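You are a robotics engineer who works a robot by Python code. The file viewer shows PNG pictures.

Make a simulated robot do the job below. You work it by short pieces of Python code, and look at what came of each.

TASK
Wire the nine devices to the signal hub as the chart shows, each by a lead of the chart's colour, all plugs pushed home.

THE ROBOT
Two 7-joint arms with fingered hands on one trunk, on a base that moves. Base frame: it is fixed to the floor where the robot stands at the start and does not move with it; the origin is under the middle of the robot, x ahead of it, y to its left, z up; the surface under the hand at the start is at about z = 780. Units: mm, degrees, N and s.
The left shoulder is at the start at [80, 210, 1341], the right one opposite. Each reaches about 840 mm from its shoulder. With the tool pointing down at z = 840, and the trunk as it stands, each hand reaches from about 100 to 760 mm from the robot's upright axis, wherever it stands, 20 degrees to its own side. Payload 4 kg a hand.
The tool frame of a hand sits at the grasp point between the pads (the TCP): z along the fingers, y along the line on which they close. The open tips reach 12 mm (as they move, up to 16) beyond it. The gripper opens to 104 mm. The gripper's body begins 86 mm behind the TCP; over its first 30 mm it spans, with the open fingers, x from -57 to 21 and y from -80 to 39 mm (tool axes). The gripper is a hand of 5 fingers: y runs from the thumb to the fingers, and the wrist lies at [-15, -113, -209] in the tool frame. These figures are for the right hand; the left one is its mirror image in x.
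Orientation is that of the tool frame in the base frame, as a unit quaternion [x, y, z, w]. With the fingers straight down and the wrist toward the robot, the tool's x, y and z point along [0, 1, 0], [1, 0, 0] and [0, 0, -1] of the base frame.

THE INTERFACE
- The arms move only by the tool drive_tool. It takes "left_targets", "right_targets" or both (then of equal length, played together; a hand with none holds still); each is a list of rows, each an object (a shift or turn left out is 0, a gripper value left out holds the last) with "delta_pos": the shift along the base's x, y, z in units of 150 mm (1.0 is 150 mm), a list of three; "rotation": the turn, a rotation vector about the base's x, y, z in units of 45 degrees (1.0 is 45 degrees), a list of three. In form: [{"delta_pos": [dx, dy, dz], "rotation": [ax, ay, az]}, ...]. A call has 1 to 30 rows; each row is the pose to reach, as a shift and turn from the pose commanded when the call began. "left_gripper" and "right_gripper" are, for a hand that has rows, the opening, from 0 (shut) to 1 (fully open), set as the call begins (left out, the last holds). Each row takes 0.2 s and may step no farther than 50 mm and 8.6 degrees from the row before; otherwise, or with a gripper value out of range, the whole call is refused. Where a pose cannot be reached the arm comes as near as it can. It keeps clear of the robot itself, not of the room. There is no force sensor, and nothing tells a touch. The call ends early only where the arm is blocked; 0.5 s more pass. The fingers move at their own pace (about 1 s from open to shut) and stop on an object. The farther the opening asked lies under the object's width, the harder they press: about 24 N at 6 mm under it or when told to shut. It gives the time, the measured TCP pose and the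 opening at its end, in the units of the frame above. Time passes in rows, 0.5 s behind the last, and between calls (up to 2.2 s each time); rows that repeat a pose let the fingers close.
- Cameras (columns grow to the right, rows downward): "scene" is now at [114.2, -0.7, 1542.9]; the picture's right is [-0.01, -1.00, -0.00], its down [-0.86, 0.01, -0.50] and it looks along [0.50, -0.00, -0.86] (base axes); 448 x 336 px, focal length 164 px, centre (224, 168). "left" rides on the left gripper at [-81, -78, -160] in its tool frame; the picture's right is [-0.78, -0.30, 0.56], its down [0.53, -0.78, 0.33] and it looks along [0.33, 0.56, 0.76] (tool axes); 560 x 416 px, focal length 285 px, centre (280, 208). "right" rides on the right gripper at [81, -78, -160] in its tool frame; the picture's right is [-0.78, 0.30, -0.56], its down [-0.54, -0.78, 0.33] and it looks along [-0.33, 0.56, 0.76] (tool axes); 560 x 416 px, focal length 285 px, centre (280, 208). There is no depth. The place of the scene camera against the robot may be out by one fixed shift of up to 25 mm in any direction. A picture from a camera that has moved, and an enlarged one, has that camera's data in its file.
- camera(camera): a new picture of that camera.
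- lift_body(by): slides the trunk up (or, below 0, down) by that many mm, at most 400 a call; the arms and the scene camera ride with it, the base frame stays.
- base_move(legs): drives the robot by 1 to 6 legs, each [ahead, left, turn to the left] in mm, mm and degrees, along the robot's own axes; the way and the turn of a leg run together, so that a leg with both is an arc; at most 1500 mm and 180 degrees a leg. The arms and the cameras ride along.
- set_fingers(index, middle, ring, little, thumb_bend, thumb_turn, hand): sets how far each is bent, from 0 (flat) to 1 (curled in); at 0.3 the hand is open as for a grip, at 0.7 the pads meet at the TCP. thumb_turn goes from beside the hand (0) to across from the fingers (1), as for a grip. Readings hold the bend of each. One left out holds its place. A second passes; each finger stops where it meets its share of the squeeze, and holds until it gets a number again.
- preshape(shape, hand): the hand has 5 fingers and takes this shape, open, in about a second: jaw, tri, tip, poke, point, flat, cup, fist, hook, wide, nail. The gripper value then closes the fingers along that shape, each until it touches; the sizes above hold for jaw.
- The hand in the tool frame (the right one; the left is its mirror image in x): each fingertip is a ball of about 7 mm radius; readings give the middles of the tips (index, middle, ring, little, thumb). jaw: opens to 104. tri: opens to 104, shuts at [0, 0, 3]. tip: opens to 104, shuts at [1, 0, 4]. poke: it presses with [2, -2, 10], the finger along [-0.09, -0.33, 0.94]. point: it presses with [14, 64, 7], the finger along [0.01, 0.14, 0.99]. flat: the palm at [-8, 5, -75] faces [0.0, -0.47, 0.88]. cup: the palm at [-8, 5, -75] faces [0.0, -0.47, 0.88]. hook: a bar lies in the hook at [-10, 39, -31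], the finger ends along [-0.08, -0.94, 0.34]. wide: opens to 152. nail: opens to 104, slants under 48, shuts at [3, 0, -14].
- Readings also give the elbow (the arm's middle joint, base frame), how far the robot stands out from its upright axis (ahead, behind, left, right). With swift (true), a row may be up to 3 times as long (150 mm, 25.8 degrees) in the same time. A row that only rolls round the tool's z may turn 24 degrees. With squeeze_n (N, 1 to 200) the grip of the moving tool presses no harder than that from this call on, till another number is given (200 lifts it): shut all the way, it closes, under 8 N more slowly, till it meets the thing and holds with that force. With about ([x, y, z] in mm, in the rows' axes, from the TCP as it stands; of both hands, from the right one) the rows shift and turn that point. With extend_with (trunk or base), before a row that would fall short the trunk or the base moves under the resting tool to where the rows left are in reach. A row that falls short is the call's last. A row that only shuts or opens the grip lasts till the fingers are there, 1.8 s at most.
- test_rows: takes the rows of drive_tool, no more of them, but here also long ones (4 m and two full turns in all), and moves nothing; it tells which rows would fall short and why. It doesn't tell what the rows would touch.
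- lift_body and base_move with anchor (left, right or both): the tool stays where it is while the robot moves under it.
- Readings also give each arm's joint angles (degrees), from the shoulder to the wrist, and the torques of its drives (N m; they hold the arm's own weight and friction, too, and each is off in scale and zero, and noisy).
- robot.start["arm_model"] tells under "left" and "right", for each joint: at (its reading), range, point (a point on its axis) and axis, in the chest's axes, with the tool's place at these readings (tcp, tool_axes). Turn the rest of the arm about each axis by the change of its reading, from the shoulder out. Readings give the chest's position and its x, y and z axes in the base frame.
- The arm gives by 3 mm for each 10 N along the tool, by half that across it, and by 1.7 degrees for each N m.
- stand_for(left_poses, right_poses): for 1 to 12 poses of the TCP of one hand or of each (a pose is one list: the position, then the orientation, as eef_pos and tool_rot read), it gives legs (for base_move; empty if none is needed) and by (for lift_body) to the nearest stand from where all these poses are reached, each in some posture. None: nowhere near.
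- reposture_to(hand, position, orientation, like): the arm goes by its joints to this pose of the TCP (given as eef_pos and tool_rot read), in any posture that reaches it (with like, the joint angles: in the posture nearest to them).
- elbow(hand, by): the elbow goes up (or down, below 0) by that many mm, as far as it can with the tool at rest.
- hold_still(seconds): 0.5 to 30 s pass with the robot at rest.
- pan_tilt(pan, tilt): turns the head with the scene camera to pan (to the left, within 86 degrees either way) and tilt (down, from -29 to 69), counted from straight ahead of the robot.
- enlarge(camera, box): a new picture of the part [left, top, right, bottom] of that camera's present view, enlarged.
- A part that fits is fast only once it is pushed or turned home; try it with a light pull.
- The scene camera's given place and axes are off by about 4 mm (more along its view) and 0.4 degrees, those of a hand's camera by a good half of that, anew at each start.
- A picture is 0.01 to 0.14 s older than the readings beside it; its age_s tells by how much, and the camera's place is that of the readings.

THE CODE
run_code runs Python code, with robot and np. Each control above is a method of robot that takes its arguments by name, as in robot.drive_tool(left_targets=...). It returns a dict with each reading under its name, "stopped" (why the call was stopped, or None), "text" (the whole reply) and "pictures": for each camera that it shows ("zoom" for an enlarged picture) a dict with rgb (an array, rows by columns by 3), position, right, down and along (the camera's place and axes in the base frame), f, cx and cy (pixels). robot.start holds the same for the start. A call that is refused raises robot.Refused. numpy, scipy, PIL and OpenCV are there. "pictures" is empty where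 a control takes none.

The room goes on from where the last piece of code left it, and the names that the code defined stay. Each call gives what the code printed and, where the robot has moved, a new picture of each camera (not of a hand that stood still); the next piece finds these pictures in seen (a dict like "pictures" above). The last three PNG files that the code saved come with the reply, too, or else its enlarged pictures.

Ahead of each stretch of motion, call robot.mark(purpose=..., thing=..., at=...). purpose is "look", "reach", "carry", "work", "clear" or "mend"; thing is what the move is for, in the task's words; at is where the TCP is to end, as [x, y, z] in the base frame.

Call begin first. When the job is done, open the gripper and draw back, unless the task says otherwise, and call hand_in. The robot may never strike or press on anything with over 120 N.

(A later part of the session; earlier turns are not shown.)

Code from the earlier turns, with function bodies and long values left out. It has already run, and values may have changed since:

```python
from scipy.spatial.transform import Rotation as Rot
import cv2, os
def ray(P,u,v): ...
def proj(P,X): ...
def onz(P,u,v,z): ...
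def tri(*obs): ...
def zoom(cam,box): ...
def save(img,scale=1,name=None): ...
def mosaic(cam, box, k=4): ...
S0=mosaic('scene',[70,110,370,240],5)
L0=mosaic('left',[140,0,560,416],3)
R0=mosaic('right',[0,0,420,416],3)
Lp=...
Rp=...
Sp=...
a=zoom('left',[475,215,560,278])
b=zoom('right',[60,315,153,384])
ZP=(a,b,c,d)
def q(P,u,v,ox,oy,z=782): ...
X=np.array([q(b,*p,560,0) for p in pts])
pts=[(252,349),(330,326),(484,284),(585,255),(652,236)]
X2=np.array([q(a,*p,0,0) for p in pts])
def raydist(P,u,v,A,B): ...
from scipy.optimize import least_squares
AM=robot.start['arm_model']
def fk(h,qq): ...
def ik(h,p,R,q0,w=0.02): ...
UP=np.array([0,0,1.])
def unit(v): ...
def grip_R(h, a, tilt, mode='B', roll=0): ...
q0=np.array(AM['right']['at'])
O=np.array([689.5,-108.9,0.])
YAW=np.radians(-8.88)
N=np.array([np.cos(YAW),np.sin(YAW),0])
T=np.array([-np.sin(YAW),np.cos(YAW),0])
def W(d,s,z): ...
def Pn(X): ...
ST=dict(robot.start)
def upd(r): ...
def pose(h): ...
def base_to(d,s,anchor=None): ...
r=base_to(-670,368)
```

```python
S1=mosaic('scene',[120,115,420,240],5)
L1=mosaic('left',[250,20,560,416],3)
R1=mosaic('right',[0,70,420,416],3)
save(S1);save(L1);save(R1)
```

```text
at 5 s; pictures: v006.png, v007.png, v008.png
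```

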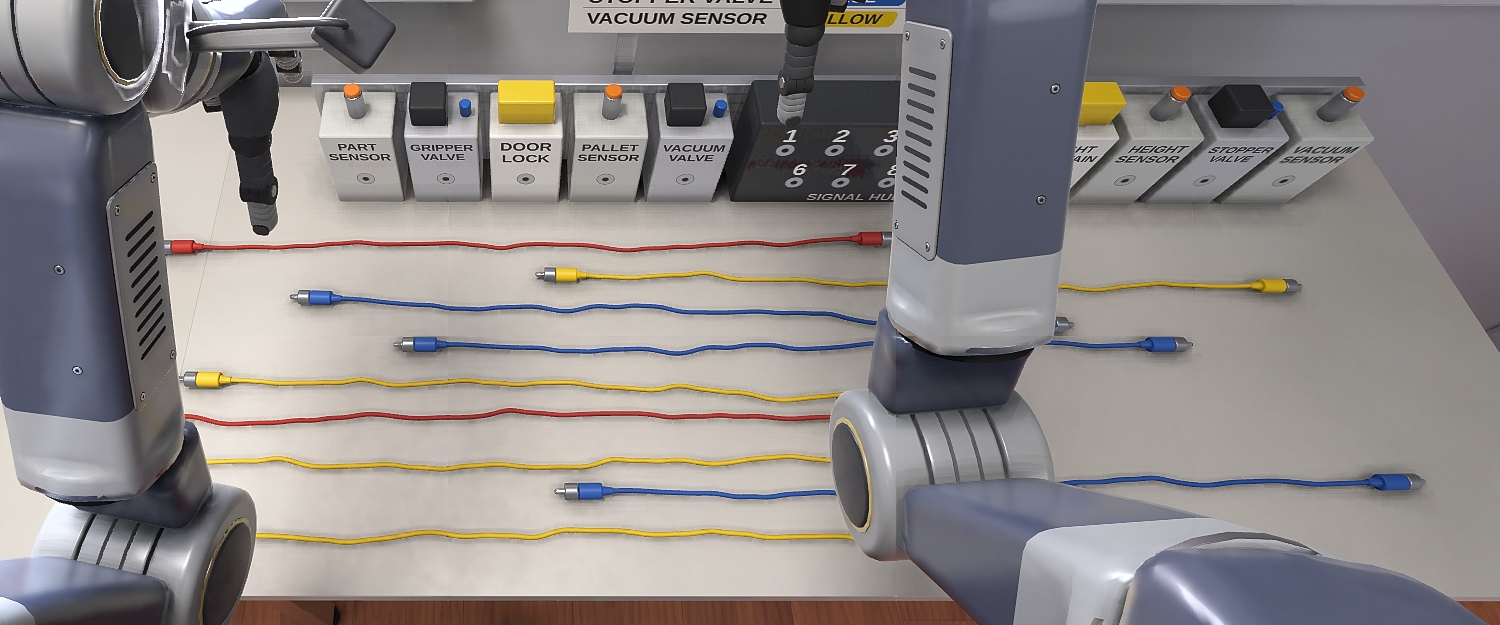

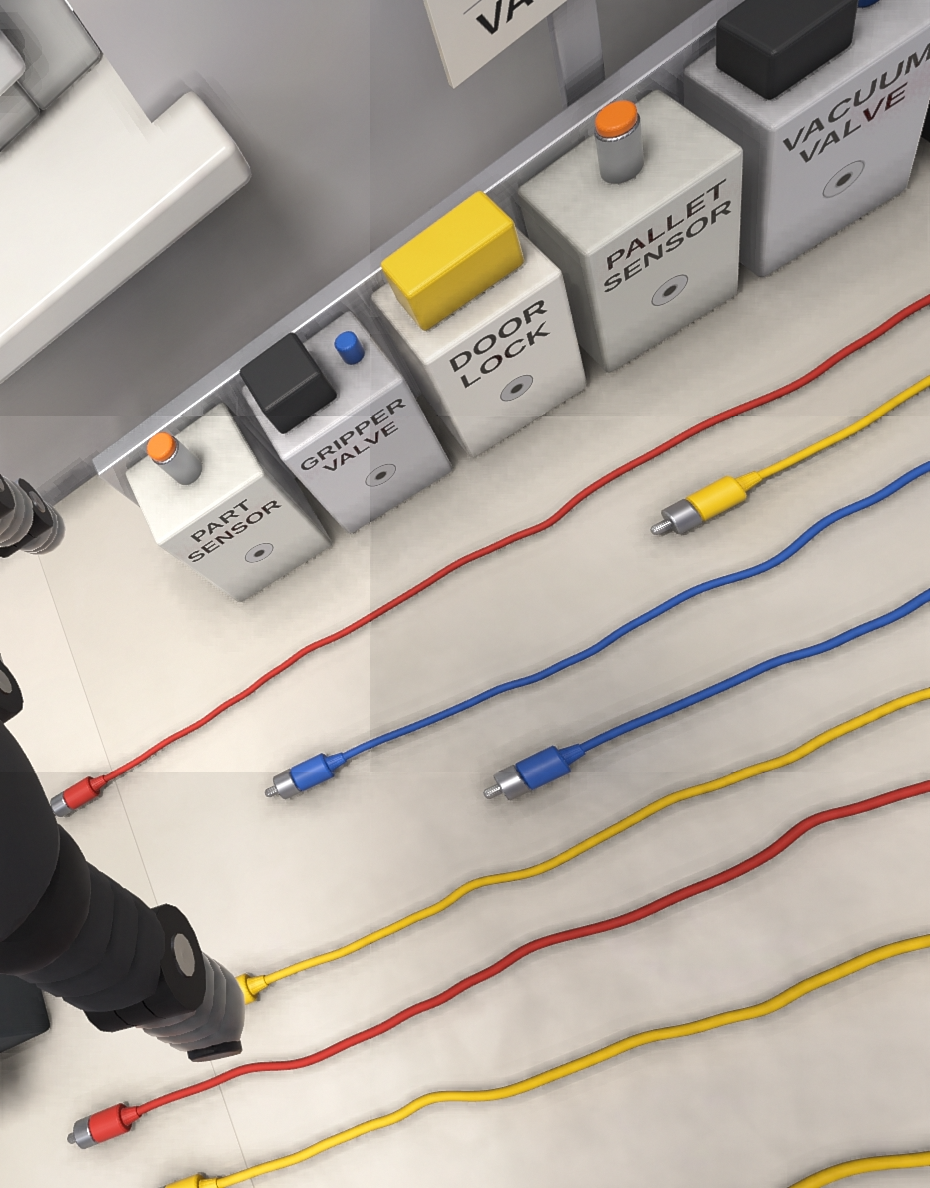

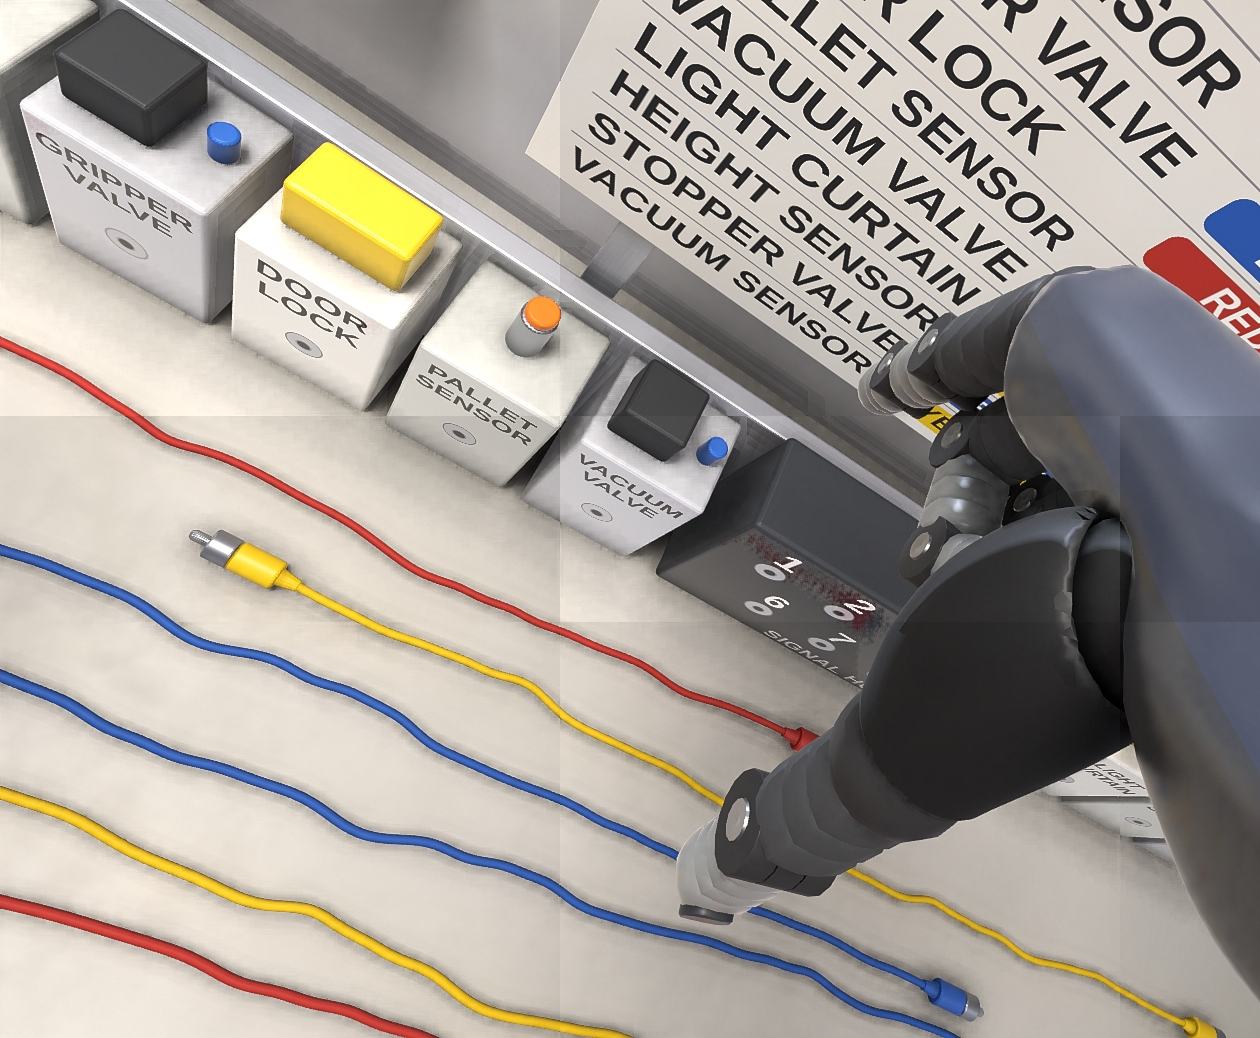

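```python
Lp1={'vv':(843,179),'pal':(669,290),'door':(516,388),'gv':(380,475),'part':(259,553),'2Ltip':(651,531)}
Rp1={'gv':(126,243),'door':(303,344),'pal':(459,434),'vv':(596,512),1:(769,572),2:(839,612),6:(759,608),7:(821,643),'2Ltip':(190,534),'hs':(1137,822)}
Sp1={'part':(365,179),'gv':(445,179),'door':(525,179),'pal':(605,179),'vv':(685,179),1:(785,150),2:(834,150),3:(883,150),6:(793,182),7:(840,182),'hs':(1127,180),'sv':(1206,181),'vs':(1285,181),'2Ltip':(535,275)}
for k in Sp1:
    o=[(P,*D[k]) for P,D in((L1,Lp1),(R1,Rp1)) if k in D]
    s=''
    if len(o)==2:
        X,e=tri(*o); s=f'LR {Pn(X)} {e}  scene res {np.array(Sp1[k])-proj(S1,X)}'
    if o:
        X3,e3=tri(*o,(S1,*Sp1[k])); print(k,s,'all',Pn(X3),e3)
    else: print(k,Pn(onz(S1,*Sp1[k],820)))
for k in Lp:
    if k in Rp: print(k,Pn(tri((L0,*Lp[k]),(R0,*Rp[k]))[0]))
print('1L rear',Pn(onz(L1,95,786,782)),Pn(onz(S1,194,246,782)),'sleeve',Pn(onz(L1,67,801,782)),Pn(onz(S1,171,247,782)))
print('1R rear',Pn(onz(R1,797,737,782)),Pn(onz(S1,862,238,782)),Pn(onz(L0,1010,393,782)),Pn(onz(R0,443,672,782)))
```

```text
part  all [  7.28 540.95 805.33] [2.22, 2.22]
gv LR [ -5.84 449.05 828.28] [0.85, 0.85]  scene res [-3.14  2.96] all [ -3.67 451.12 822.25] [2.51, 0.62, 2.3]
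door LR [ -6.31 364.58 830.  ] [0.74, 0.74]  scene res [-1.88  3.54] all [ -4.55 365.31 824.32] [2.35, 0.2, 2.2]
pal LR [ -6.36 280.26 830.44] [1.01, 1.01]  scene res [-0.67  3.71] all [ -4.67 279.74 824.74] [2.41, 0.39, 2.03]
vv LR [ -6.95 197.05 832.32] [0.79, 0.79]  scene res [1.24 4.29] all [ -4.32 194.41 824.5 ] [2.42, 0.94, 2.09]
1  all [ -0.05  98.13 865.42] [1.09, 1.09]
2  all [  2.07  45.58 862.73] [0.72, 0.72]
3 [ 36.09 -30.08 820.  ]
6  all [  0.19  72.75 809.26] [0.23, 0.23]
7  all [  1.8   20.57 806.63] [0.8, 0.8]
hs  all [   5.19 -297.61  804.51] [1.46, 1.46]
sv [  -6.02 -370.28  820.  ]
vs [  -5.98 -455.81  820.  ]
2Ltip LR [-100.96  353.62  793.05] [1.13, 1.13]  scene res [-2.42  5.71] all [-99.5  354.37 782.98] [3.46, 0.72, 2.8]
1 [  0.04 100.32 872.78]
2 [  0.02  50.38 873.41]
3 [ -0.13  -0.06 873.52]
4 [ -0.15 -50.17 874.44]
5 [   0.08 -100.03  874.95]
6 [ -0.32  75.75 819.28]
7 [ -0.18  25.29 818.79]
8 [ -0.13 -25.14 818.3 ]
9 [ -0.54 -74.82 819.52]
vv [ -0.57 193.77 822.49]
pal [ -0.4  279.49 822.2 ]
redtip [-47.67 -41.25 779.11]
red2tip [-252.03    7.56  783.44]
1L rear [-66.37 720.57 782.  ] [-65.55 725.55 782.  ] sleeve [-65.78 745.74 782.  ] [-66.83 750.22 782.  ]
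1R rear [-52.39   2.92 782.  ] [-55.07  -1.42 782.  ] [-47.57   1.06 782.  ] [-50.44   1.09 782.  ]
at 5 s; pictures: none, as the robot has not moved
```

```python
from scipy.interpolate import CubicSpline, PchipInterpolator
from scipy.spatial.transform import Slerp
def plan(wps,step=42,rstep=7.5,nmin=2,ease=True):
    # wps: {hand:[(p,R),...]} equal counts; gives rows relative to the measured pose
    paths={};L=None
    for h,w in wps.items():
        p0,R0=pose(h);P=np.array([p0]+[np.array(x[0],float) for x in w]);Rs=Rot.from_matrix([R0]+[x[1] for x in w])
        seg=np.maximum(np.linalg.norm(np.diff(P,axis=0),axis=1)/step,np.degrees((Rs[1:]*Rs[:-1].inv()).magnitude())/rstep)+1e-3
        L=seg if L is None else np.maximum(L,seg);paths[h]=(P,Rs)
    t=np.r_[0,np.cumsum(L)]
    n=max(nmin,int(np.ceil(t[-1])))
    while True:
        u=np.arange(1,n+1)/n
        if ease and n>3:
            v=np.ones(n);v[0]=.55;v[-1]=.35;v[-2]=.75;u=np.cumsum(v)/v.sum()
        tt=np.clip(u*t[-1],0,t[-1]);out={};ok=True
        for h,(P,Rs) in paths.items():
            pp=PchipInterpolator(t,P)(tt) if len(t)>2 else P[0]+np.outer(tt/t[-1],P[1]-P[0]);rr=Slerp(t,Rs)(tt)
            ra=Rot.concatenate([Rs[0],rr])
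            if np.linalg.norm(np.diff(np.vstack([P[0],pp]),axis=0),axis=1).max()>min(49,step*1.17) or np.degrees((ra[1:]*ra[:-1].inv()).magnitude()).max()>8.4: ok=False
            out[h]=(pp,rr)
        if ok: return out
        n+=1
def rows_of(pp,rr,p0,R0):
    return [{'delta_pos':((p-p0)/150).tolist(),'rotation':(np.degrees((r*R0.inv()).as_rotvec())/45).tolist()} for p,r in zip(pp,rr)]
def report(hs=('left','right')):
    for h in hs:
        p,R=pose(h);print(h,'t',ST['t'],'dsz',Pn(p),'w',ST[h+'_width'],'q',np.round(ST[h+'_joint angles']).tolist())
def go(wps,grip=None,test=False,step=42,rstep=7.5,nmin=2,quiet=False,**kw):
    out=plan(wps,step,rstep,nmin);n=len(next(iter(out.values()))[0])
    ref={h:(pose(h)[0],Rot.from_matrix(pose(h)[1])) for h in out}
    if test:
        idx=np.unique(np.linspace(0,n-1,min(n,30)).round().astype(int))
        r=robot.test_rows(**{h+'_targets':rows_of(pp[idx],rr[idx],*ref[h]) for h,(pp,rr) in out.items()});print(n,'rows:',r['text']);return r
    for i in range(0,n,30):
        a={h+'_targets':rows_of(pp[i:i+30],rr[i:i+30],*ref[h]) for h,(pp,rr) in out.items()}
        if grip and i==0:
            for h,g in grip.items(): a[h+'_gripper']=float(g)
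        r=upd(robot.drive_tool(**a,**kw))
        if r.get('stopped'): print(r['text']);break
        ref={h:(pp[min(i+29,n-1)],rr[min(i+29,n-1)]) for h,(pp,rr) in out.items()}
    if not quiet:
        report(out.keys())
        for h in out:
            p,R=pose(h);print('  err',h,Pn(p)-Pn(wps[h][-1][0]),np.degrees(Rot.from_matrix(R@wps[h][-1][1].T).as_rotvec()))
    return r
TILT=40
robot.mark(purpose='reach',thing='red lead',at=W(-62,-5,835).tolist())
r=upd(robot.lift_body(by=-120))
tR=(W(-62,-5,835),grip_R('right',-T,TILT));tL=(W(-66,728,835),grip_R('left',T,TILT))
go({'right':[tR],'left':[tL]},test=True)
```

```text
8 rows: every row is in reach
left fingertips at the last pose, as now bent (base frame): [[793.0, 613.0, 834.0], [727.0, 599.0, 877.0], [726.0, 606.0, 893.0], [724.0, 611.0, 906.0], [676.0, 632.0, 834.0]]
right fingertips at the last pose, as now bent (base frame): [[684.0, -115.0, 832.0], [626.0, -81.0, 876.0], [622.0, -87.0, 892.0], [620.0, -91.0, 904.0], [567.0, -96.0, 832.0]]
at 7 s; pictures: scene, right, left
```

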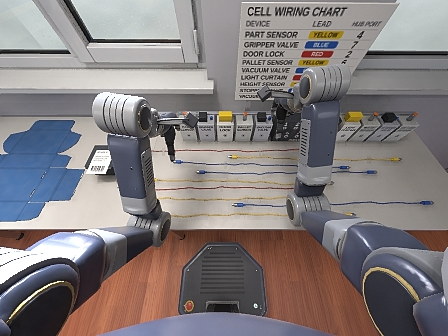

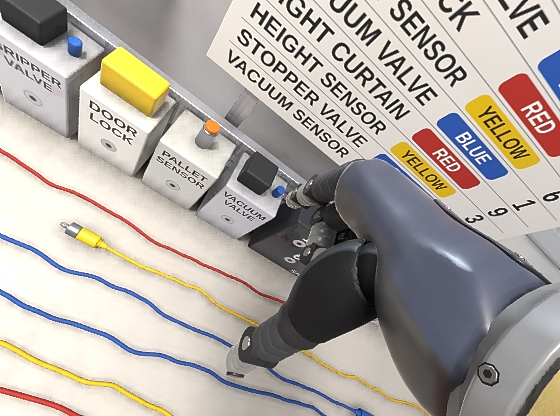

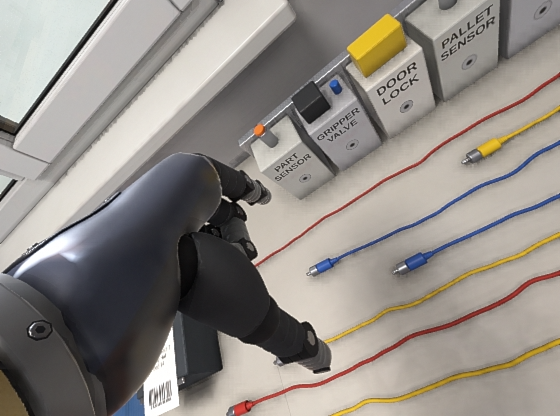

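```python
SOCK={1:(100,874),2:(50,874),3:(0,874),4:(-50,874),5:(-100,874),6:(75,819),7:(25,819),8:(-25,819),9:(-75,819),
 'vv':(194,820),'pal':(279,820),'door':(364,820),'gv':(449,820),'part':(534,820),'lc':(-194,820),'hs':(-279,820),'sv':(-364,820),'vs':(-449,820)}
def sockW(k): return W(0,*SOCK[k])
def zoom_at(cam,P,X,k=6):
    Wd,H=(448,336) if cam=='scene' else (560,416)
    if (np.array(X)-P['position'])@P['along']<20: return None
    u,v=proj(P,X)
    if not(3<u<Wd-3 and 3<v<H-3): return None
    w,h=Wd/k,H/k;l=np.clip(u-w/2,0,Wd-w);t=np.clip(v-h/2,0,H-h)
    return zoom(cam,[l,t,l+w,t+h])
def rectify(P,X,e1,e2,half=20,res=0.2):
    if np.isscalar(half): half=(half,half)
    g1=np.arange(-half[0],half[0]+1e-6,res);g2=np.arange(-half[1],half[1]+1e-6,res);A,B=np.meshgrid(g1,g2)
    uv=proj(P,X+A[...,None]*e1+B[...,None]*e2)-0.5
    return cv2.remap(P['rgb'],uv[...,0].astype(np.float32),uv[...,1].astype(np.float32),cv2.INTER_CUBIC)
CUR={}
def cams(names=('scene','left','right')):
    for c in names: CUR[c]=robot.camera(camera=c)['pictures'][c]
cams()
tiles=[]
for c,ks in (('left',['part','gv','door','pal']),('right',['gv','door','pal','vv']),('scene',['gv','pal',1,6])):
    tiles.append(np.hstack([rectify(zoom_at(c,CUR[c],sockW(k),5),sockW(k),-T,-UP,25) for k in ks]))
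save(np.vstack(tiles),1.2)
```

```text
at 7 s; pictures: v009.png
```

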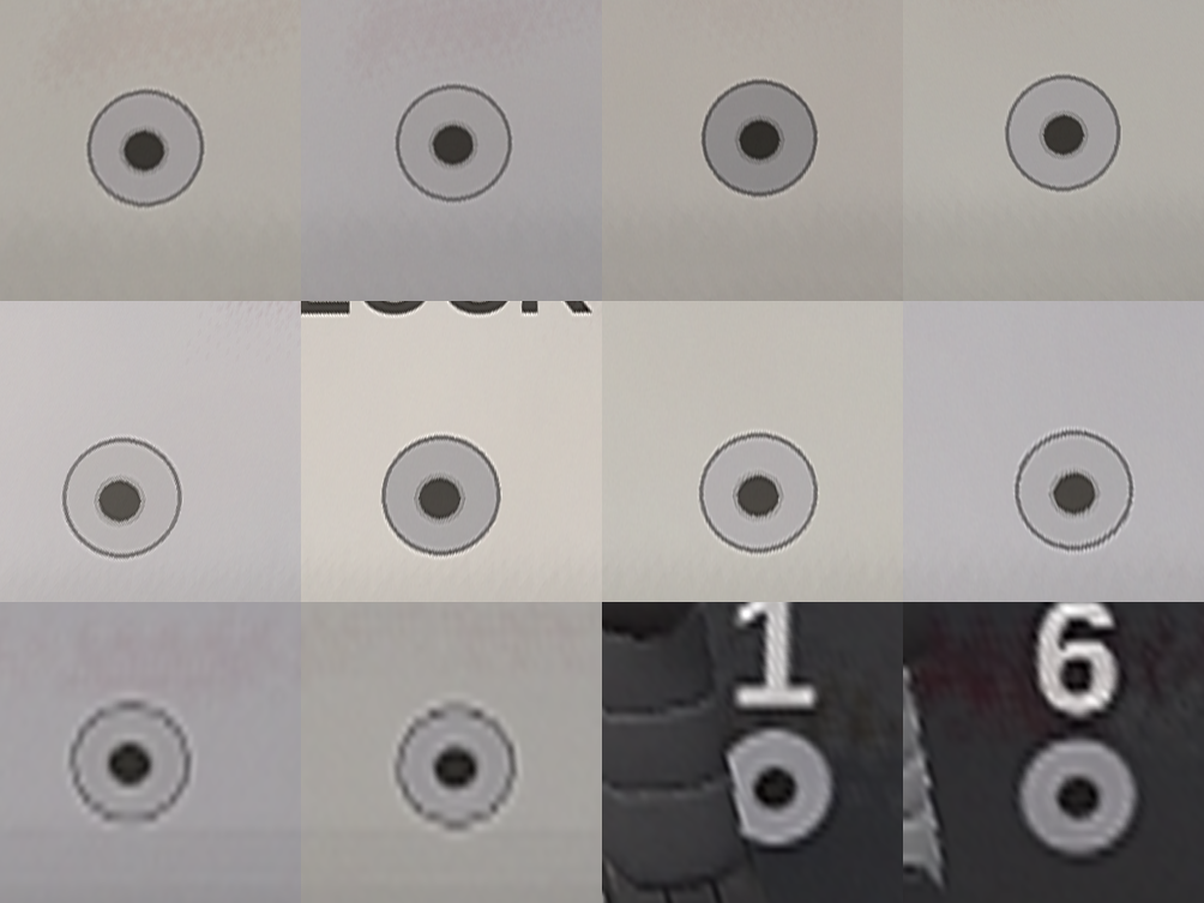

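```python
g=np.arange(-40,41)*0.2;RR=np.hypot(*np.meshgrid(g,g))
TPL=cv2.GaussianBlur((RR>3.35).astype(np.float32),(0,0),1.2);MSK=(RR<7.5).astype(np.float32)
def find_sock(P,X,half=22):
    im=rectify(P,X,-T,-UP,half).astype(np.float32).mean(2)
    m=MSK/MSK.sum();t=(TPL-(TPL*m).sum())*MSK;t/=np.sqrt((t*t).sum())
    c=cv2.matchTemplate(im,t,cv2.TM_CCORR);mu=cv2.matchTemplate(im,m,cv2.TM_CCORR);m2=cv2.matchTemplate(im*im,m,cv2.TM_CCORR)
    sc=c/np.sqrt(np.maximum(m2-mu*mu,25)*MSK.sum())
    j,i=np.unravel_index(np.argmax(sc),sc.shape)
    Y=X-T*((i+40)*0.2-half)-UP*((j+40)*0.2-half)
    return Y,float(sc[j,i])
SHOTS=[]
def add_shot(cam,P,obs,stand):
    SHOTS.append(dict(cam=cam,pos=np.array(P['position'],float),R=np.c_[P['right'],P['down'],P['along']],obs=obs,stand=stand))
def nrm(P,X): return (proj(P,X)-[P['cx'],P['cy']])/P['f']
STAND=[1]
def corr(cam,P): return P
def survey(names=('scene','left','right'),thr=0.88,verbose=True,keys=None):
    cams(names)
    for c in names:
        obs={};s=''
        for k in (keys or SOCK):
            X=sockW(k);v=unit(X-CUR[c]['position'])
            if v@N<0.2: continue
            z=zoom_at(c,CUR[c],X,6 if np.linalg.norm(X-CUR[c]['position'])>330 or c=='scene' else 3)
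            if z is None: continue
            z=corr(c,z);Y,sc=find_sock(z,X)
            if sc>thr: obs[k]=nrm(z,Y);s+=f' {k}:{np.round(Pn(Y)-Pn(X),1)[1:]}'
        if obs: add_shot(c,CUR[c],obs,STAND[0])
        if verbose: print(c,s)
for c,P,D,st in (('left',L0,Lp,0),('right',R0,Rp,0),('scene',S0,Sp,0),('left',L1,Lp1,1),('right',R1,Rp1,1),('scene',S1,Sp1,1)):
    obs={}
    for k in D:
        if k in SOCK:
            o,d=ray(P,*D[k]);X=o+d*((O-o)@N)/(d@N);Y,sc=find_sock(P,X,12)
            if sc>0.8: obs[k]=nrm(P,Y)
    add_shot(c,P,obs,st);print(c,list(obs))
survey()
r=go({'right':[tR],'left':[tL]},grip={'left':0.28,'right':0.28})
print(r['text'])
```

```text
left [1, 2, 3, 4, 5, 6, 7, 8, 9, 'vv', 'pal', 'door']
right [1, 2, 3, 4, 5, 6, 7, 8, 9, 'vv', 'pal', 'lc']
scene [1, 2, 3, 4, 5, 6, 7, 8, 9, 'vv', 'pal', 'door', 'lc']
left ['vv', 'pal', 'door', 'gv', 'part']
right ['gv', 'door', 'pal', 'vv', 1, 2, 6, 7, 'hs']
scene ['part', 'gv', 'door', 'pal', 'vv', 1, 2, 3, 6, 7, 'hs', 'sv', 'vs']
scene  1:[-4. -6.] 2:[-5.  -6.2] 6:[-4.2 -7.6] 7:[-5.4 -7.6] vv:[-2.8 -3. ] pal:[-0.6 -2.6] door:[ 1.4 -2.2] gv:[ 3.6 -2. ] part:[ 5.6 -1.8] lc:[-9.4 -4.4] hs:[-11.4  -4.8] sv:[-13.6  -5.2]
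left  vv:[-1.8  3.4] pal:[-1.6  2.6] door:[-1.2  1.8] gv:[-0.2  0.8] part:[ 1.  -0.2]
right  1:[-4.4 -8.8] 6:[ -5.2 -10.6] vv:[-3.4 -7. ] pal:[-1.  -7.4] door:[ 2.  -7.8] gv:[ 5.2 -8.2]
right t 9.4 dsz [-61.97  -5.03 835.  ] w 27.0 q [20.0, 24.0, -19.0, 77.0, -28.0, -60.0, -8.0]
left t 9.4 dsz [-68.97 727.78 836.9 ] w 27.8 q [9.0, 22.0, -8.0, 78.0, -32.0, -60.0, -9.0]
  err right [ 0.03 -0.03  0.  ] [0.11 0.16 0.1 ]
  err left [-2.97 -0.22  1.9 ] [-0.1   0.   -0.36]
t: 9.4
left_eef_pos: [733.7, 620.8, 836.9]
left_tool_rot: [0.716, 0.609, 0.26, -0.221]
left_width: 27.8
left_shape: tip
left_bend: [0.58, 0.93, 0.95, 0.96, 0.59, 1.0]
left_fingertips: [[0.4, 21.4, 4.5], [9.1, -4.4, -47.0], [24.8, -7.4, -54.6], [36.5, -8.0, -62.6], [-0.1, -23.6, 3.5]]
left_joint angles: [8.9, 22.0, -7.6, 78.5, -31.7, -60.0, -9.1]
left_joint torques: [-0.38, 7.89, -0.55, 8.63, -0.48, 0.47, 0.22]
left_elbow: [311.8, 556.7, 934.7]
right_eef_pos: [627.5, -104.3, 835.0]
right_tool_rot: [0.713, 0.612, -0.26, 0.221]
right_width: 27.0
right_shape: tip
right_bend: [0.59, 0.93, 0.95, 0.96, 0.59, 1.0]
right_fingertips: [[0.2, 21.0, 3.5], [-9.4, -3.4, -47.0], [-25.5, -7.6, -55.0], [-37.3, -8.5, -61.4], [0.0, -23.6, 3.0]]
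right_joint angles: [20.4, 23.9, -19.3, 76.7, -27.6, -59.8, -7.9]
right_joint torques: [0.59, 14.85, 1.28, 7.03, -0.47, 0.55, 0.04]
right_elbow: [244.3, 80.0, 938.9]
left joints allow a turn about the tool's z of: [120.0, -100.0]
right joints allow a turn about the tool's z of: [100.0, -110.0]
trunk travel left (down, up): [-596.0, 244.0]
robot x, y, heading: [111.0, 359.3, -8.5]
stands out: [630.0, 270.0, 373.0, 399.0]
chest position: [111.3, 357.5, 1221.2]
chest axes: [[0.9889, -0.1488, -0.0026], [0.1488, 0.9889, 0.0001], [0.0025, -0.0005, 1.0]]
head pan, tilt: [-0.3, 59.6]
at 9 s; pictures: scene, right, left, 130_zoom.png, 131_zoom.png, 132_zoom.png
```

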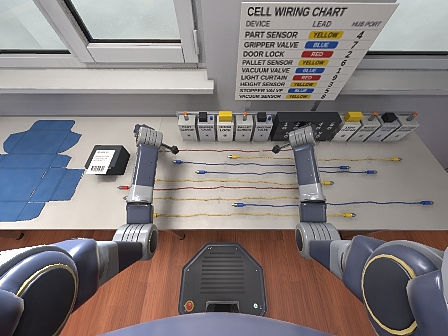

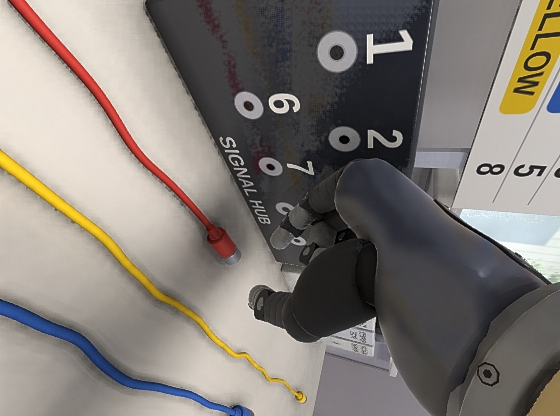

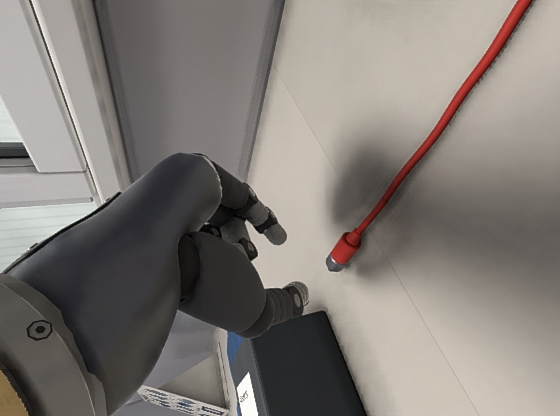

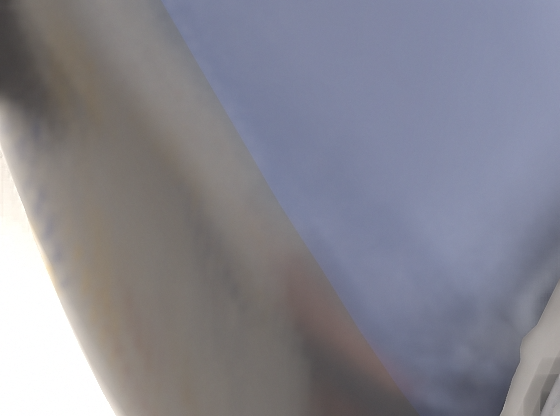

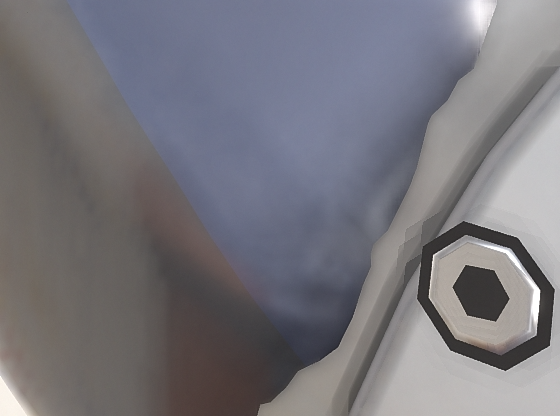

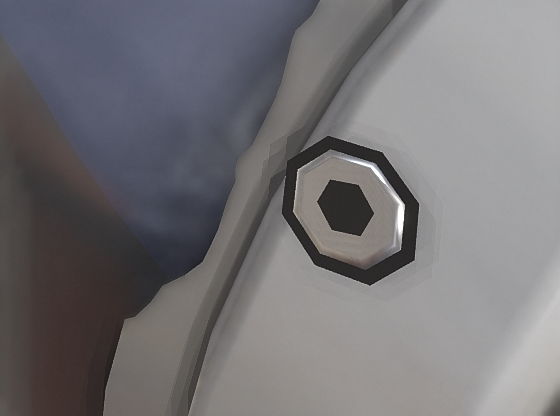

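```python
survey()
CAL={c:np.zeros(6) for c in('left','right','scene')}
def orth(R): u,_,v=np.linalg.svd(R);return u@v
def true_pose(cam,pos,R,cal=None):
    m=(cal or CAL)[cam];R=orth(R)
    return pos+R@m[:3],R@Rot.from_rotvec(np.radians(m[3:])).as_matrix()
def corr(cam,P):
    if P is None or P.get('corr'): return P
    p,R=true_pose(cam,np.array(P['position'],float),np.c_[P['right'],P['down'],P['along']])
    Q=dict(P);Q.update(position=p,right=R[:,0],down=R[:,1],along=R[:,2],corr=True);return Q
O0=O.copy();YAW0=YAW
def layout(g):
    yaw=YAW0+np.radians(g[2]);n=np.array([np.cos(yaw),np.sin(yaw),0]);t=np.array([-n[1],n[0],0]);o=O0+n*g[0]+t*g[1]
    S={}
    for i in range(5): S[i+1]=(100-50*i,874+g[3])
    for i in range(4): S[i+6]=(75-50*i,819+g[4])
    for i,k in enumerate(['vv','pal','door','gv','part']): S[k]=(194+g[6]+(85+g[7])*i,820+g[5])
    for i,k in enumerate(['lc','hs','sv','vs']): S[k]=(-194-g[8]-(85+g[7])*i,820+g[5])
    return o,yaw,n,t,S
EXTRA=[] # (socket, world point, sigma) from real insertions
def BA(apply=True,sp=0.5,sr=0.08,verbose=True):
    global O,YAW,N,T
    ns=len(SHOTS);cs=('left','right','scene')
    def f(x):
        o,yaw,n,t,S=layout(x[:9]);cal={c:x[9+6*i:15+6*i] for i,c in enumerate(cs)};res=[]
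        for j,sh in enumerate(SHOTS):
            e=x[27+6*j:33+6*j];p,R=true_pose(sh['cam'],sh['pos'],sh['R'],cal);p=p+e[:3];R=Rot.from_rotvec(np.radians(e[3:])).as_matrix()@R
            for k,uv in sh['obs'].items():
                Xc=R.T@(o+t*S[k][0]+UP*S[k][1]-p);res+=list((Xc[:2]/Xc[2]-uv)*np.linalg.norm(Xc)/(0.35 if sh['cam']=='scene' else 0.2))
            k=2 if sh['cam']=='scene' else 1
            res+=list(e[:3]/sp/k)+list(e[3:]/sr)
        for c in cs: res+=list(cal[c][:3]/(15 if c=='scene' else 2.5))+list(cal[c][3:]/(0.4 if c=='scene' else 0.25))
        res+=list(x[:9]/20)
        return np.array(res)
    from scipy.sparse import lil_matrix
    nres=len(f(np.zeros(27+6*ns)));Sp_=lil_matrix((nres,27+6*ns));Sp_[:,:27]=1;i=0
    for j,sh in enumerate(SHOTS):
        m=2*len(sh['obs'])+6;Sp_[i:i+m,27+6*j:33+6*j]=1;i+=m
    from scipy.optimize._numdiff import approx_derivative,group_columns
    grp=group_columns(Sp_);x=np.zeros(27+6*ns)
    for it in range(6):
        r=f(x);J=approx_derivative(f,x,method='2-point',abs_step=1e-4,sparsity=(Sp_,grp)).toarray();w=1/np.sqrt(1+(r/2)**2)
        Jw=J*w[:,None];x=x-np.linalg.solve(Jw.T@Jw,Jw.T@(r*w))
    sd=np.sqrt(np.diag(np.linalg.inv(Jw.T@Jw)));r=f(x)
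    if verbose:
        print('rms',np.sqrt((r**2).mean()),'max',abs(r).max());print('panel',x[:9],'\n   sd',sd[:9])
        for i,c in enumerate(cs): print(c,x[9+6*i:15+6*i],sd[9+6*i:15+6*i])
        for j,sh in list(enumerate(SHOTS))[-12:]: print(' ',sh['cam'],sh['stand'],len(sh['obs']),x[27+6*j:33+6*j])
    if apply:
        O,YAW,N,T,S=layout(x[:9]);SOCK.update(S)
        for i,c in enumerate(cs): CAL[c]=x[9+6*i:15+6*i].copy()
    return x
x=BA()
a=zoom('right',[190,190,330,340]);b=zoom('left',[230,190,370,340])
save(np.hstack([a['rgb'],b['rgb']]),1.4)
```

```text
scene  1:[-3.6 -5.8] 2:[-4.8 -6. ] 4:[-7.2 -6.4] 5:[-8.4 -6.6] 6:[-4.2 -7.4] 9:[-8. -8.] vv:[-2.8 -2.8] pal:[-0.8 -2.6] door:[ 1.4 -2.2] gv:[ 3.4 -1.8] part:[ 5.4 -1.6] lc:[-9.2 -4.4] hs:[-11.2  -4.6] sv:[-13.2  -5. ]
left 
right  1:[-2.4  0.4] 2:[-3.2  0.4] 6:[-2.8 -0.8] 7:[-3.8 -0.8] vs:[-7.6  3.6]
rms 0.34854495669857916 max 1.6214982993133467
panel [-0.75  0.89  0.37  2.35  2.31  6.3  -1.43  0.03 -1.43] 
   sd [1.76 0.88 0.1  0.92 0.94 0.95 0.12 0.07 0.21]
left [ 0.06  0.12  0.14  0.06  0.02 -0.08] [1.18 1.62 1.21 0.12 0.09 0.1 ]
right [ 1.19 -1.61 -0.77  0.21  0.07 -0.13] [1.09 1.48 1.16 0.09 0.07 0.09]
scene [ 3.3  -3.9   9.64  0.09 -0.   -0.43] [1.43 2.68 1.38 0.16 0.07 0.09]
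  left 0 12 [ 0.14  0.   -0.21 -0.06  0.01  0.07]
  right 0 12 [-0.26  0.54 -0.22  0.05  0.07  0.07]
  scene 0 13 [-0.35 -0.28  0.14 -0.01  0.01 -0.01]
  left 1 5 [ 0.25 -0.22 -0.34 -0.02 -0.02  0.01]
  right 1 9 [-0.27 -0.8   0.19 -0.06  0.01 -0.04]
  scene 1 13 [-0.02  0.15  0.19 -0.   -0.    0.01]
  scene 1 12 [ 0.36  0.   -0.26 -0.   -0.    0.  ]
  left 1 5 [-0.44  0.25  0.81  0.07 -0.01 -0.09]
  right 1 6 [ 0.63 -0.02  0.03 -0.03 -0.08 -0.  ]
  scene 1 14 [ 0.08  0.05 -0.1   0.   -0.01  0.01]
  right 1 5 [ 0.03  0.09  0.01  0.02 -0.01  0.  ]
at 9 s; pictures: v010.png
```

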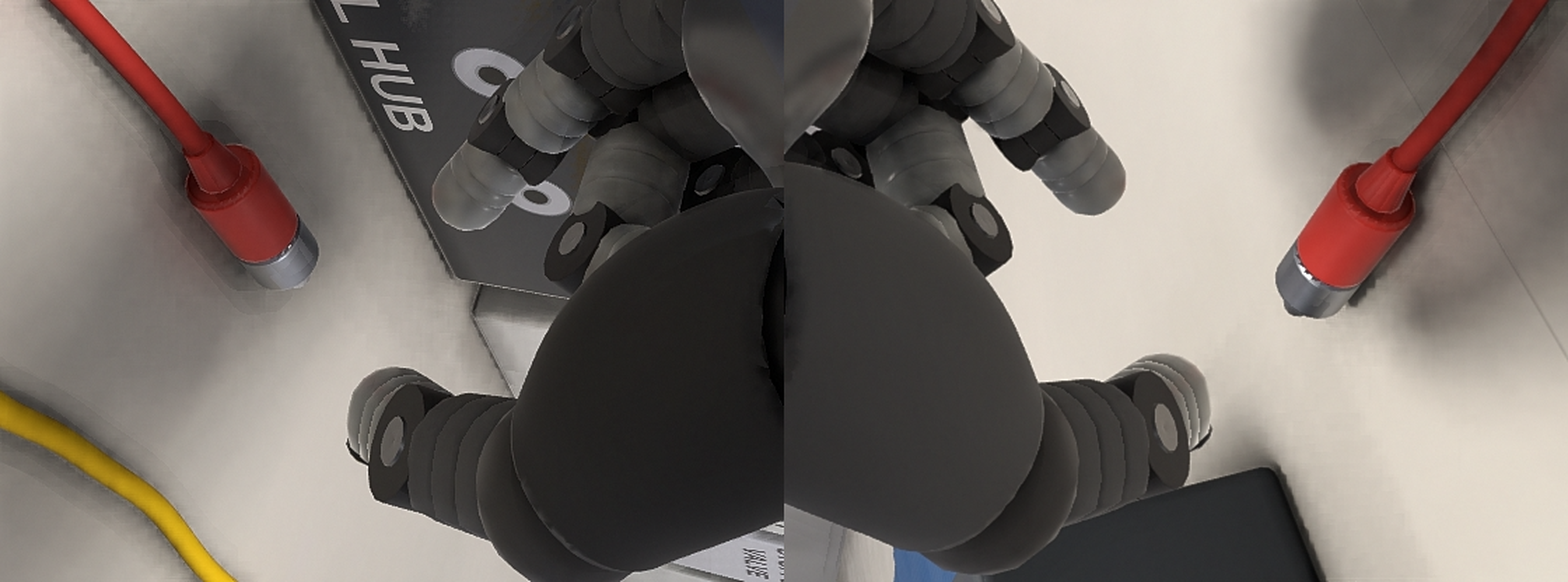

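```python
from scipy.ndimage import map_coordinates, gaussian_filter
# plug model: x measured forward from the middle of the coloured body
DIM=dict(rb=7.45,rs=7.1,rp=2.3,xr=-10.4,xf=10.4,xs=23.0,xt=32.0,xb=-21.5,rb0=4.1,rb1=2.9)
def prof(x,D):
    return np.where(x>D['xt'],-1,np.where(x>D['xs'],D['rp'],np.where(x>D['xf'],D['rs'],np.where(x>D['xr'],D['rb'],np.where(x>D['xb'],D['rb1']+(D['rb0']-D['rb1'])*(x-D['xb'])/(D['xr']-D['xb']),-1)))))
def solid(Y,C,a,D,m=0.12):
    x=(Y-C)@a;r=np.linalg.norm(Y-C-x[...,None]*a,axis=-1);return r<np.minimum(prof(x+m,D),prof(x-m,D))-m
def contour(cp,C,a,D):
    # 3D points, an inner neighbour of each, and kind: 1 colour edge, 0 plain edge
    v=cp-C;e1=unit(v-a*(v@a));e2=np.cross(a,e1);rho=v@e1;ax=v@a;P=[];Tn=[];I=[];K=[]
    def line(x0,x1,r0,r1,n,k):
        for x,r in zip(np.linspace(x0,x1,n),np.linspace(r0,r1,n)):
            c=min(r/rho,.99)
            for s in(1,-1):
                p=C+a*x+r*(e1*c+s*e2*np.sqrt(1-c*c));P.append(p);Tn.append(a);I.append(C+a*x);K.append(k)
    def arc(x,r,near,k,xin,n=13):
        for ph in np.linspace(-1.25,1.25,n):
            sg=1 if near else -1;u=sg*e1*np.cos(ph)+e2*np.sin(ph);p=C+a*x+r*u;P.append(p);Tn.append(np.cross(a,u));I.append(p+a*(xin-x));K.append(k)
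    line(D['xr']+1.5,D['xf']-1.5,D['rb'],D['rb'],12,1);line(D['xf']+2,D['xs']-1.2,D['rs'],D['rs'],7,0);line(D['xs']+1,D['xt']-2.5,D['rp'],D['rp'],5,0)
    arc(D['xf']-.15,D['rb']-.15,True,1,0)
    arc(D['xr']+.15,D['rb']-.15,ax>0,1,0)
    arc(D['xs']-.1,D['rs']-.1,ax<0,0,0)
    P=np.array(P);Tn=np.array(Tn);I=np.array(I);K=np.array(K)
    return P,Tn,I,K
def visible(cp,P,C,a,D):
    d=cp-P;d/=np.linalg.norm(d,axis=1)[:,None]
    vis=~solid(P[:,None]+d[:,None]*np.arange(1,50,.7)[None,:,None],C,a,D,0.35).any(1)
    return vis
def colourness(rgb,col):
    f=rgb.astype(np.float32)+4;r,g,b=f[...,0],f[...,1],f[...,2];s=r+g+b+25
    c={'red':(r-np.maximum(g,b))/s/0.33,'yellow':(np.minimum(r,g*1.25)-b)/s/0.36,'blue':(b-np.maximum(r,g*0.85))/s/0.22}[col]
    return np.clip((c-0.12)/0.78,0,1)
def fingers(h):
    # rough capsules of thumb and index for masking
    p,R=pose(h);F=np.array(ST[h+'_fingertips']);out=[]
    for tip,dv,r0 in((F[0],np.array([0,.62,-.78]),7.3),(F[4],np.array([0,-.55,-.83]),7.6)):
        for l in np.arange(0,45,3): out.append((p+R@(tip+dv*l),r0+l*0.07))
    return out
def occluded(cp,P,occ,m=0.8):
    o=np.zeros(len(P),bool);d=P-cp;L=np.linalg.norm(d,axis=1);d=d/L[:,None]
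    for c,r in occ:
        t=d@(c-cp);o|=(np.linalg.norm(c-cp-t[:,None]*d,axis=1)<r+m)&(t<L+3)
    return o
def fit_plug(pics,C,a,col,occ=(),prior=None,win=(5,3.5,2.5,1.6,1.1,.8,.7),free=(),D=None,verbose=True,ret=False):
    D=dict(D or DIM);C=np.array(C,float);a=unit(a);pics=[p for p in pics if p is not None]
    ims=[(gaussian_filter(colourness(p['rgb'],col),.8),gaussian_filter(np.sqrt(p['rgb'].astype(np.float32).mean(2)+5),.9)) for p in pics]
    for w in win:
        obs=[]
        for p,(ci,gi) in zip(pics,ims):
            cp=p['position'];P,Tn,I,K=contour(cp,C,a,D);vis=visible(cp,P,C,a,D)&~occluded(cp,P,occ)
            if w>2: vis&=K==1
            uv=proj(p,P);tn=proj(p,P+Tn*.1)-uv;nn=np.c_[tn[:,1],-tn[:,0]];nn/=np.linalg.norm(nn,axis=1)[:,None]
            nn*=np.sign(((uv-proj(p,I))*nn).sum(1))[:,None];sc=p['f']/np.linalg.norm(C-cp)
            ts=np.linspace(-1,1,81)*max(w*sc,2.2);S=uv[:,None]+nn[:,None]*ts[None,:,None]-.5
            H_,W_=ci.shape;vis&=(S[...,0].min(1)>1)&(S[...,0].max(1)<W_-2)&(S[...,1].min(1)>1)&(S[...,1].max(1)<H_-2)
            gc=-np.gradient(map_coordinates(ci,[S[...,1],S[...,0]],order=1),ts,axis=1);gg=abs(np.gradient(map_coordinates(gi,[S[...,1],S[...,0]],order=1),ts,axis=1))
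            G=np.where(K[:,None]==1,gc/0.06,gg/0.15);G=gaussian_filter(G,(0,1.0));j=np.argmax(G*np.exp(-.5*np.linspace(-1,1,81)**2),1);gm=G[np.arange(len(j)),j]
            ok=vis&(gm>1)&(j>1)&(j<79);obs.append((uv+nn*ts[j][:,None],nn,ok,sc,K))
        b1=unit(np.cross(UP,a));b2=np.cross(a,b1)
        def un(x):
            E=dict(D)
            for i,k in enumerate(free): E[k]+=x[5+i]
            return C+x[:3],unit(a+(b1*x[3]+b2*x[4])/20),E
        def f(x):
            C1,a1,E=un(x);res=[]
            for p,(tg,nn,ok,sc,K) in zip(pics,obs):
                P=contour(p['position'],C1,a1,E)[0];e=((proj(p,P)-tg)*nn).sum(1)[ok]/sc/np.hypot(0.25,0.8/sc)*np.where(K[ok]==1,1,.7)
                k=max(1,w);res+=list(np.sign(e)*k*np.sqrt(np.log1p((e/k)**2)))
            if prior: res+=list(prior(C1,a1))
            return np.r_[res,x*0.05]
        s=least_squares(f,np.zeros(5+len(free)),diff_step=None,max_nfev=12);C,a,D=un(s.x)
    sd=np.sqrt(np.diag(np.linalg.inv(s.jac.T@s.jac)))
    if verbose: print('fit n',[int(o[2].sum()) for o in obs],'rms %.2f'%np.sqrt(np.mean(s.fun**2)),'C',Pn(C),'yaw %.1f pitch %.1f'%(np.degrees(np.arctan2(a@T,a@N)),np.degrees(np.arcsin(a[2]))),'sd',sd,{k:round(D[k],2) for k in free})
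    global LASTOBS;LASTOBS=obs
    return C,a
def overlay(p,C,a,marks=(),size=420,half=42,occ=(),centre=None):
    cp=p['position'];c=proj(p,C+a*6 if centre is None else centre);sc=p['f']/np.linalg.norm(C-cp);k=size/(2*half*sc)
    M=np.array([[k,0,size/2-k*(c[0]-.5)-.5],[0,k,size/2-k*(c[1]-.5)-.5]]);im=cv2.warpAffine(p['rgb'],M,(size,size),flags=cv2.INTER_CUBIC)
    P,Tn,I,K=contour(cp,C,a,DIM);vis=visible(cp,P,C,a,DIM)&~occluded(cp,P,occ)
    def dot(X,colr,r=1): u=(proj(p,X)-c)*k+size/2-.5;cv2.circle(im,(int(round(u[0]*8)),int(round(u[1]*8))),int(r*8),colr,-1,cv2.LINE_AA,3)
    for X in P[vis]: dot(X,(0,255,0))
    dot(C+a*DIM['xt'],(255,0,255),2)
    for X in marks: dot(X,(0,255,255),2)
    return im
ZP0=788.8
def table_prior(sz=0.3): return lambda C,a:[(C[2]-ZP0)/sz,a[2]/0.01]
tiles=[]
for cam,p,col,C0 in(('left',ZP[0],'red',(417,304)),('right',ZP[1],'yellow',(1045-728,235)),('left',ZP[2],'blue',(500,760-541))):
    p=corr(cam,p);C=onz(p,C0[0]/1.3,C0[1]/1.3,ZP0);a_=-T if col!='blue' else T
    C,a_=fit_plug([p],C,a_,col,prior=table_prior(.05),free=('rb','rs','rp','xr','xs'));tiles.append(overlay(p,C,a_))
save(np.hstack(tiles))
cams()
PL={}
tiles=[]
for h,C,a_ in(('right',W(-50,-9.5,ZP0),-T),('left',W(-68,730,ZP0),T)):
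    ps=[corr(h,zoom_at(h,CUR[h],C,4))]
    C,a_=fit_plug(ps,C,a_,'red',prior=table_prior(5));PL[h]=(C,a_);
    p,R=pose(h);F=np.array(ST[h+'_fingertips'])
    tiles.append(overlay(ps[0],C,a_))
    z=corr(h,zoom_at(h,CUR[h],p,3));tiles.append(overlay(z,p+R@[0,0,3.5],a_,marks=[p+R@F[0],p+R@F[4]]))
save(np.hstack(tiles))
```

```text
fit n [78] rms 0.33 C [-250.51   40.72  788.8 ] yaw -90.7 pitch -0.4 sd [0.05 0.08 0.05 0.08 0.19 0.05 0.1  0.12 0.13 0.12] {'rb': np.float64(7.27), 'rs': np.float64(7.29), 'rp': np.float64(2.38), 'xr': np.float64(-11.26), 'xs': np.float64(22.62)}
fit n [80] rms 0.33 C [-225.31  -65.27  788.8 ] yaw -91.2 pitch -0.2 sd [0.04 0.1  0.05 0.07 0.19 0.04 0.1  0.11 0.16 0.14] {'rb': np.float64(7.37), 'rs': np.float64(7.26), 'rp': np.float64(2.77), 'xr': np.float64(-11.49), 'xs': np.float64(22.45)}
fit n [80] rms 0.29 C [-321.32  306.04  788.8 ] yaw 91.1 pitch -0.2 sd [0.05 0.11 0.05 0.09 0.2  0.05 0.11 0.15 0.18 0.21] {'rb': np.float64(7.22), 'rs': np.float64(7.55), 'rp': np.float64(2.26), 'xr': np.float64(-11.21), 'xs': np.float64(22.02)}
fit n [72] rms 0.38 C [-48.87 -10.08 787.15] yaw -89.2 pitch 0.4 sd [0.31 0.92 0.6  0.16 0.16] {}
fit n [72] rms 0.45 C [-62.2  727.66 787.04] yaw 91.3 pitch 0.2 sd [0.51 0.74 0.59 0.17 0.16] {}
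at 9 s; pictures: v011.png, v012.png
```

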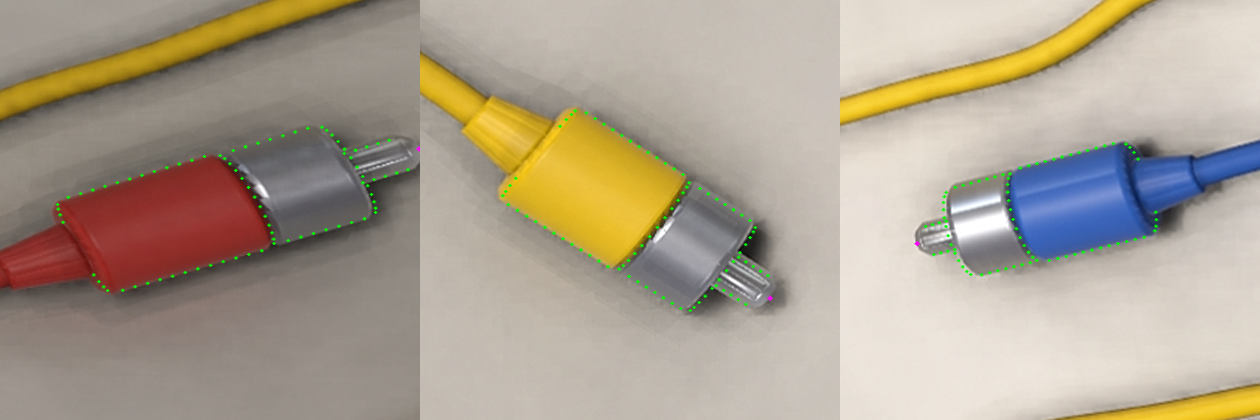

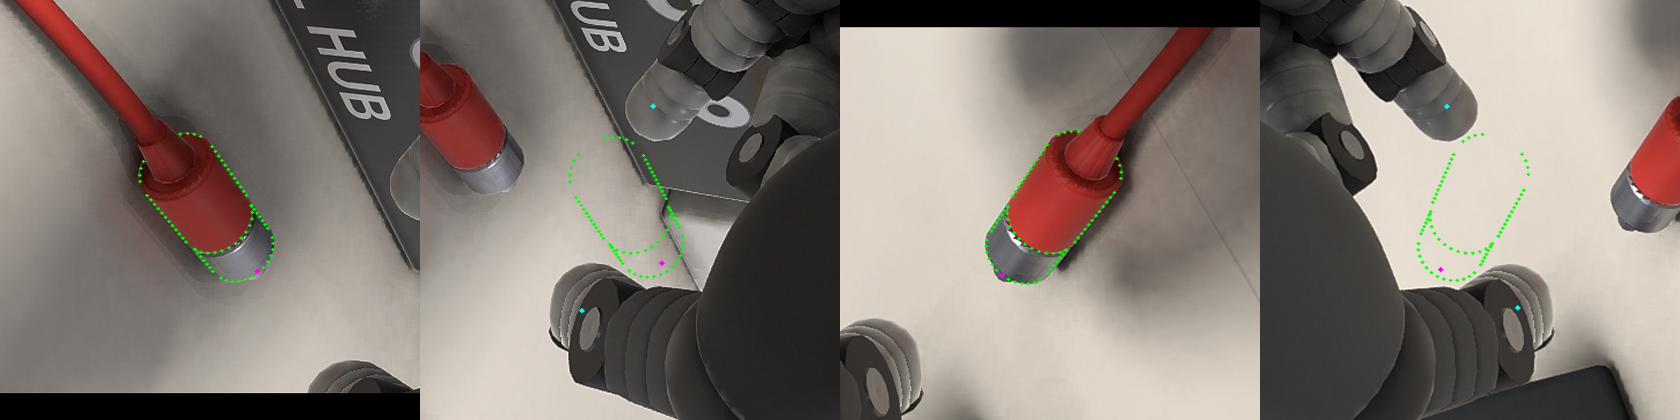

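```python
DIM.update(rb=7.35,rs=7.25,rp=2.4,xr=-11.1,xf=10.5,xs=22.5,xt=32.0,xb=-22)
ZP0=788.0
PINCH=np.array([0,-1.2,3.7])
def flat(a): a=np.array(a,float);a[2]=0;return unit(a)
def pick_pose(h,C,a,dz=1.0,back=0.5,tilt=None):
    a=flat(a);R=grip_R(h,a,tilt or TILT);return np.r_[C[:2],ZP0+dz]-a*back-R@PINCH,R
def look_plug(h,C,a,col,prior=None,others=(),show=True,**kw):
    cams([h]+list(others))
    ps=[corr(c,zoom_at(c,CUR[c],C+a*6,4 if c==h else 6)) for c in [h]+list(others)];ps=[p for p in ps if p is not None]
    occ=fingers(h)
    C,a=fit_plug(ps,C,a,col,occ=occ,prior=prior,**kw)
    p,R=pose(h);F=np.array(ST[h+'_fingertips'])
    print('  in tool',R.T@(C-p),'axis',np.round(R.T@a,3).tolist(),'tips',F[0],F[4])
    tl=[overlay(q_,C,a,marks=[p+R@F[0],p+R@F[4]],occ=occ) for q_ in ps]
    return C,a,tl
for h in PL:
    C,a_,_=look_plug(h,*PL[h],'red',prior=table_prior(.5));PL[h]=(C,a_)
pR,RR_=pick_pose('right',*PL['right']);pR=pR-N*2.5
pL,RL_=pick_pose('left',*PL['left'])
robot.mark(purpose='reach',thing='red lead',at=pR.tolist())
r=go({'right':[(pR+UP*15,RR_),(pR,RR_)],'left':[(pL+UP*15,RL_),(pL,RL_)]},step=15)
tiles=[]
for h in PL:
    C,a_,tl=look_plug(h,*PL[h],'red',prior=table_prior(3));tiles+=tl
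save(np.hstack(tiles),1.5)
```

```text
fit n [71] rms 0.34 C [-49.29  -9.57 787.75] yaw -88.7 pitch -0.1 sd [0.2  0.6  0.39 0.15 0.15] {}
  in tool [27.22 12.13 38.78] axis [-0.766, 0.027, 0.642] tips [ 0.2 21.   3.5] [  0.  -23.6   3. ]
fit n [72] rms 0.37 C [-62.63 727.05 787.67] yaw 91.0 pitch -0.2 sd [0.34 0.5  0.38 0.15 0.15] {}
  in tool [-31.79   0.84  37.59] axis [0.765, -0.03, 0.644] tips [ 0.4 21.4  4.5] [ -0.1 -23.6   3.5]
right t 10.6 dsz [-50.55  -6.74 791.4 ] w 27.0 q [20.0, 24.0, -19.0, 68.0, -30.0, -52.0, -3.0]
left t 10.6 dsz [-59.97 725.52 791.2 ] w 27.8 q [8.0, 21.0, -8.0, 70.0, -37.0, -55.0, -0.0]
  err right [ 0.1  -0.07 -0.43] [ 0.14 -0.12 -0.42]
  err left [ 1.41  1.33 -0.63] [ 0.47  0.12 -0.  ]
fit n [72] rms 0.39 C [-48.67  -8.5  788.95] yaw -89.5 pitch 0.1 sd [0.32 1.04 0.44 0.18 0.14] {}
  in tool [0.2  1.85 3.03] axis [-0.769, -0.006, 0.64] tips [ 0.2 21.   3.5] [  0.  -23.6   3. ]
fit n [69] rms 0.39 C [-61.99 727.88 786.99] yaw 91.0 pitch 0.1 sd [0.57 0.9  0.42 0.19 0.14] {}
  in tool [-0.92 -1.97  4.76] axis [0.762, -0.001, 0.648] tips [ 0.4 21.4  4.5] [ -0.1 -23.6   3.5]
at 11 s; pictures: scene, right, left, v013.png
```

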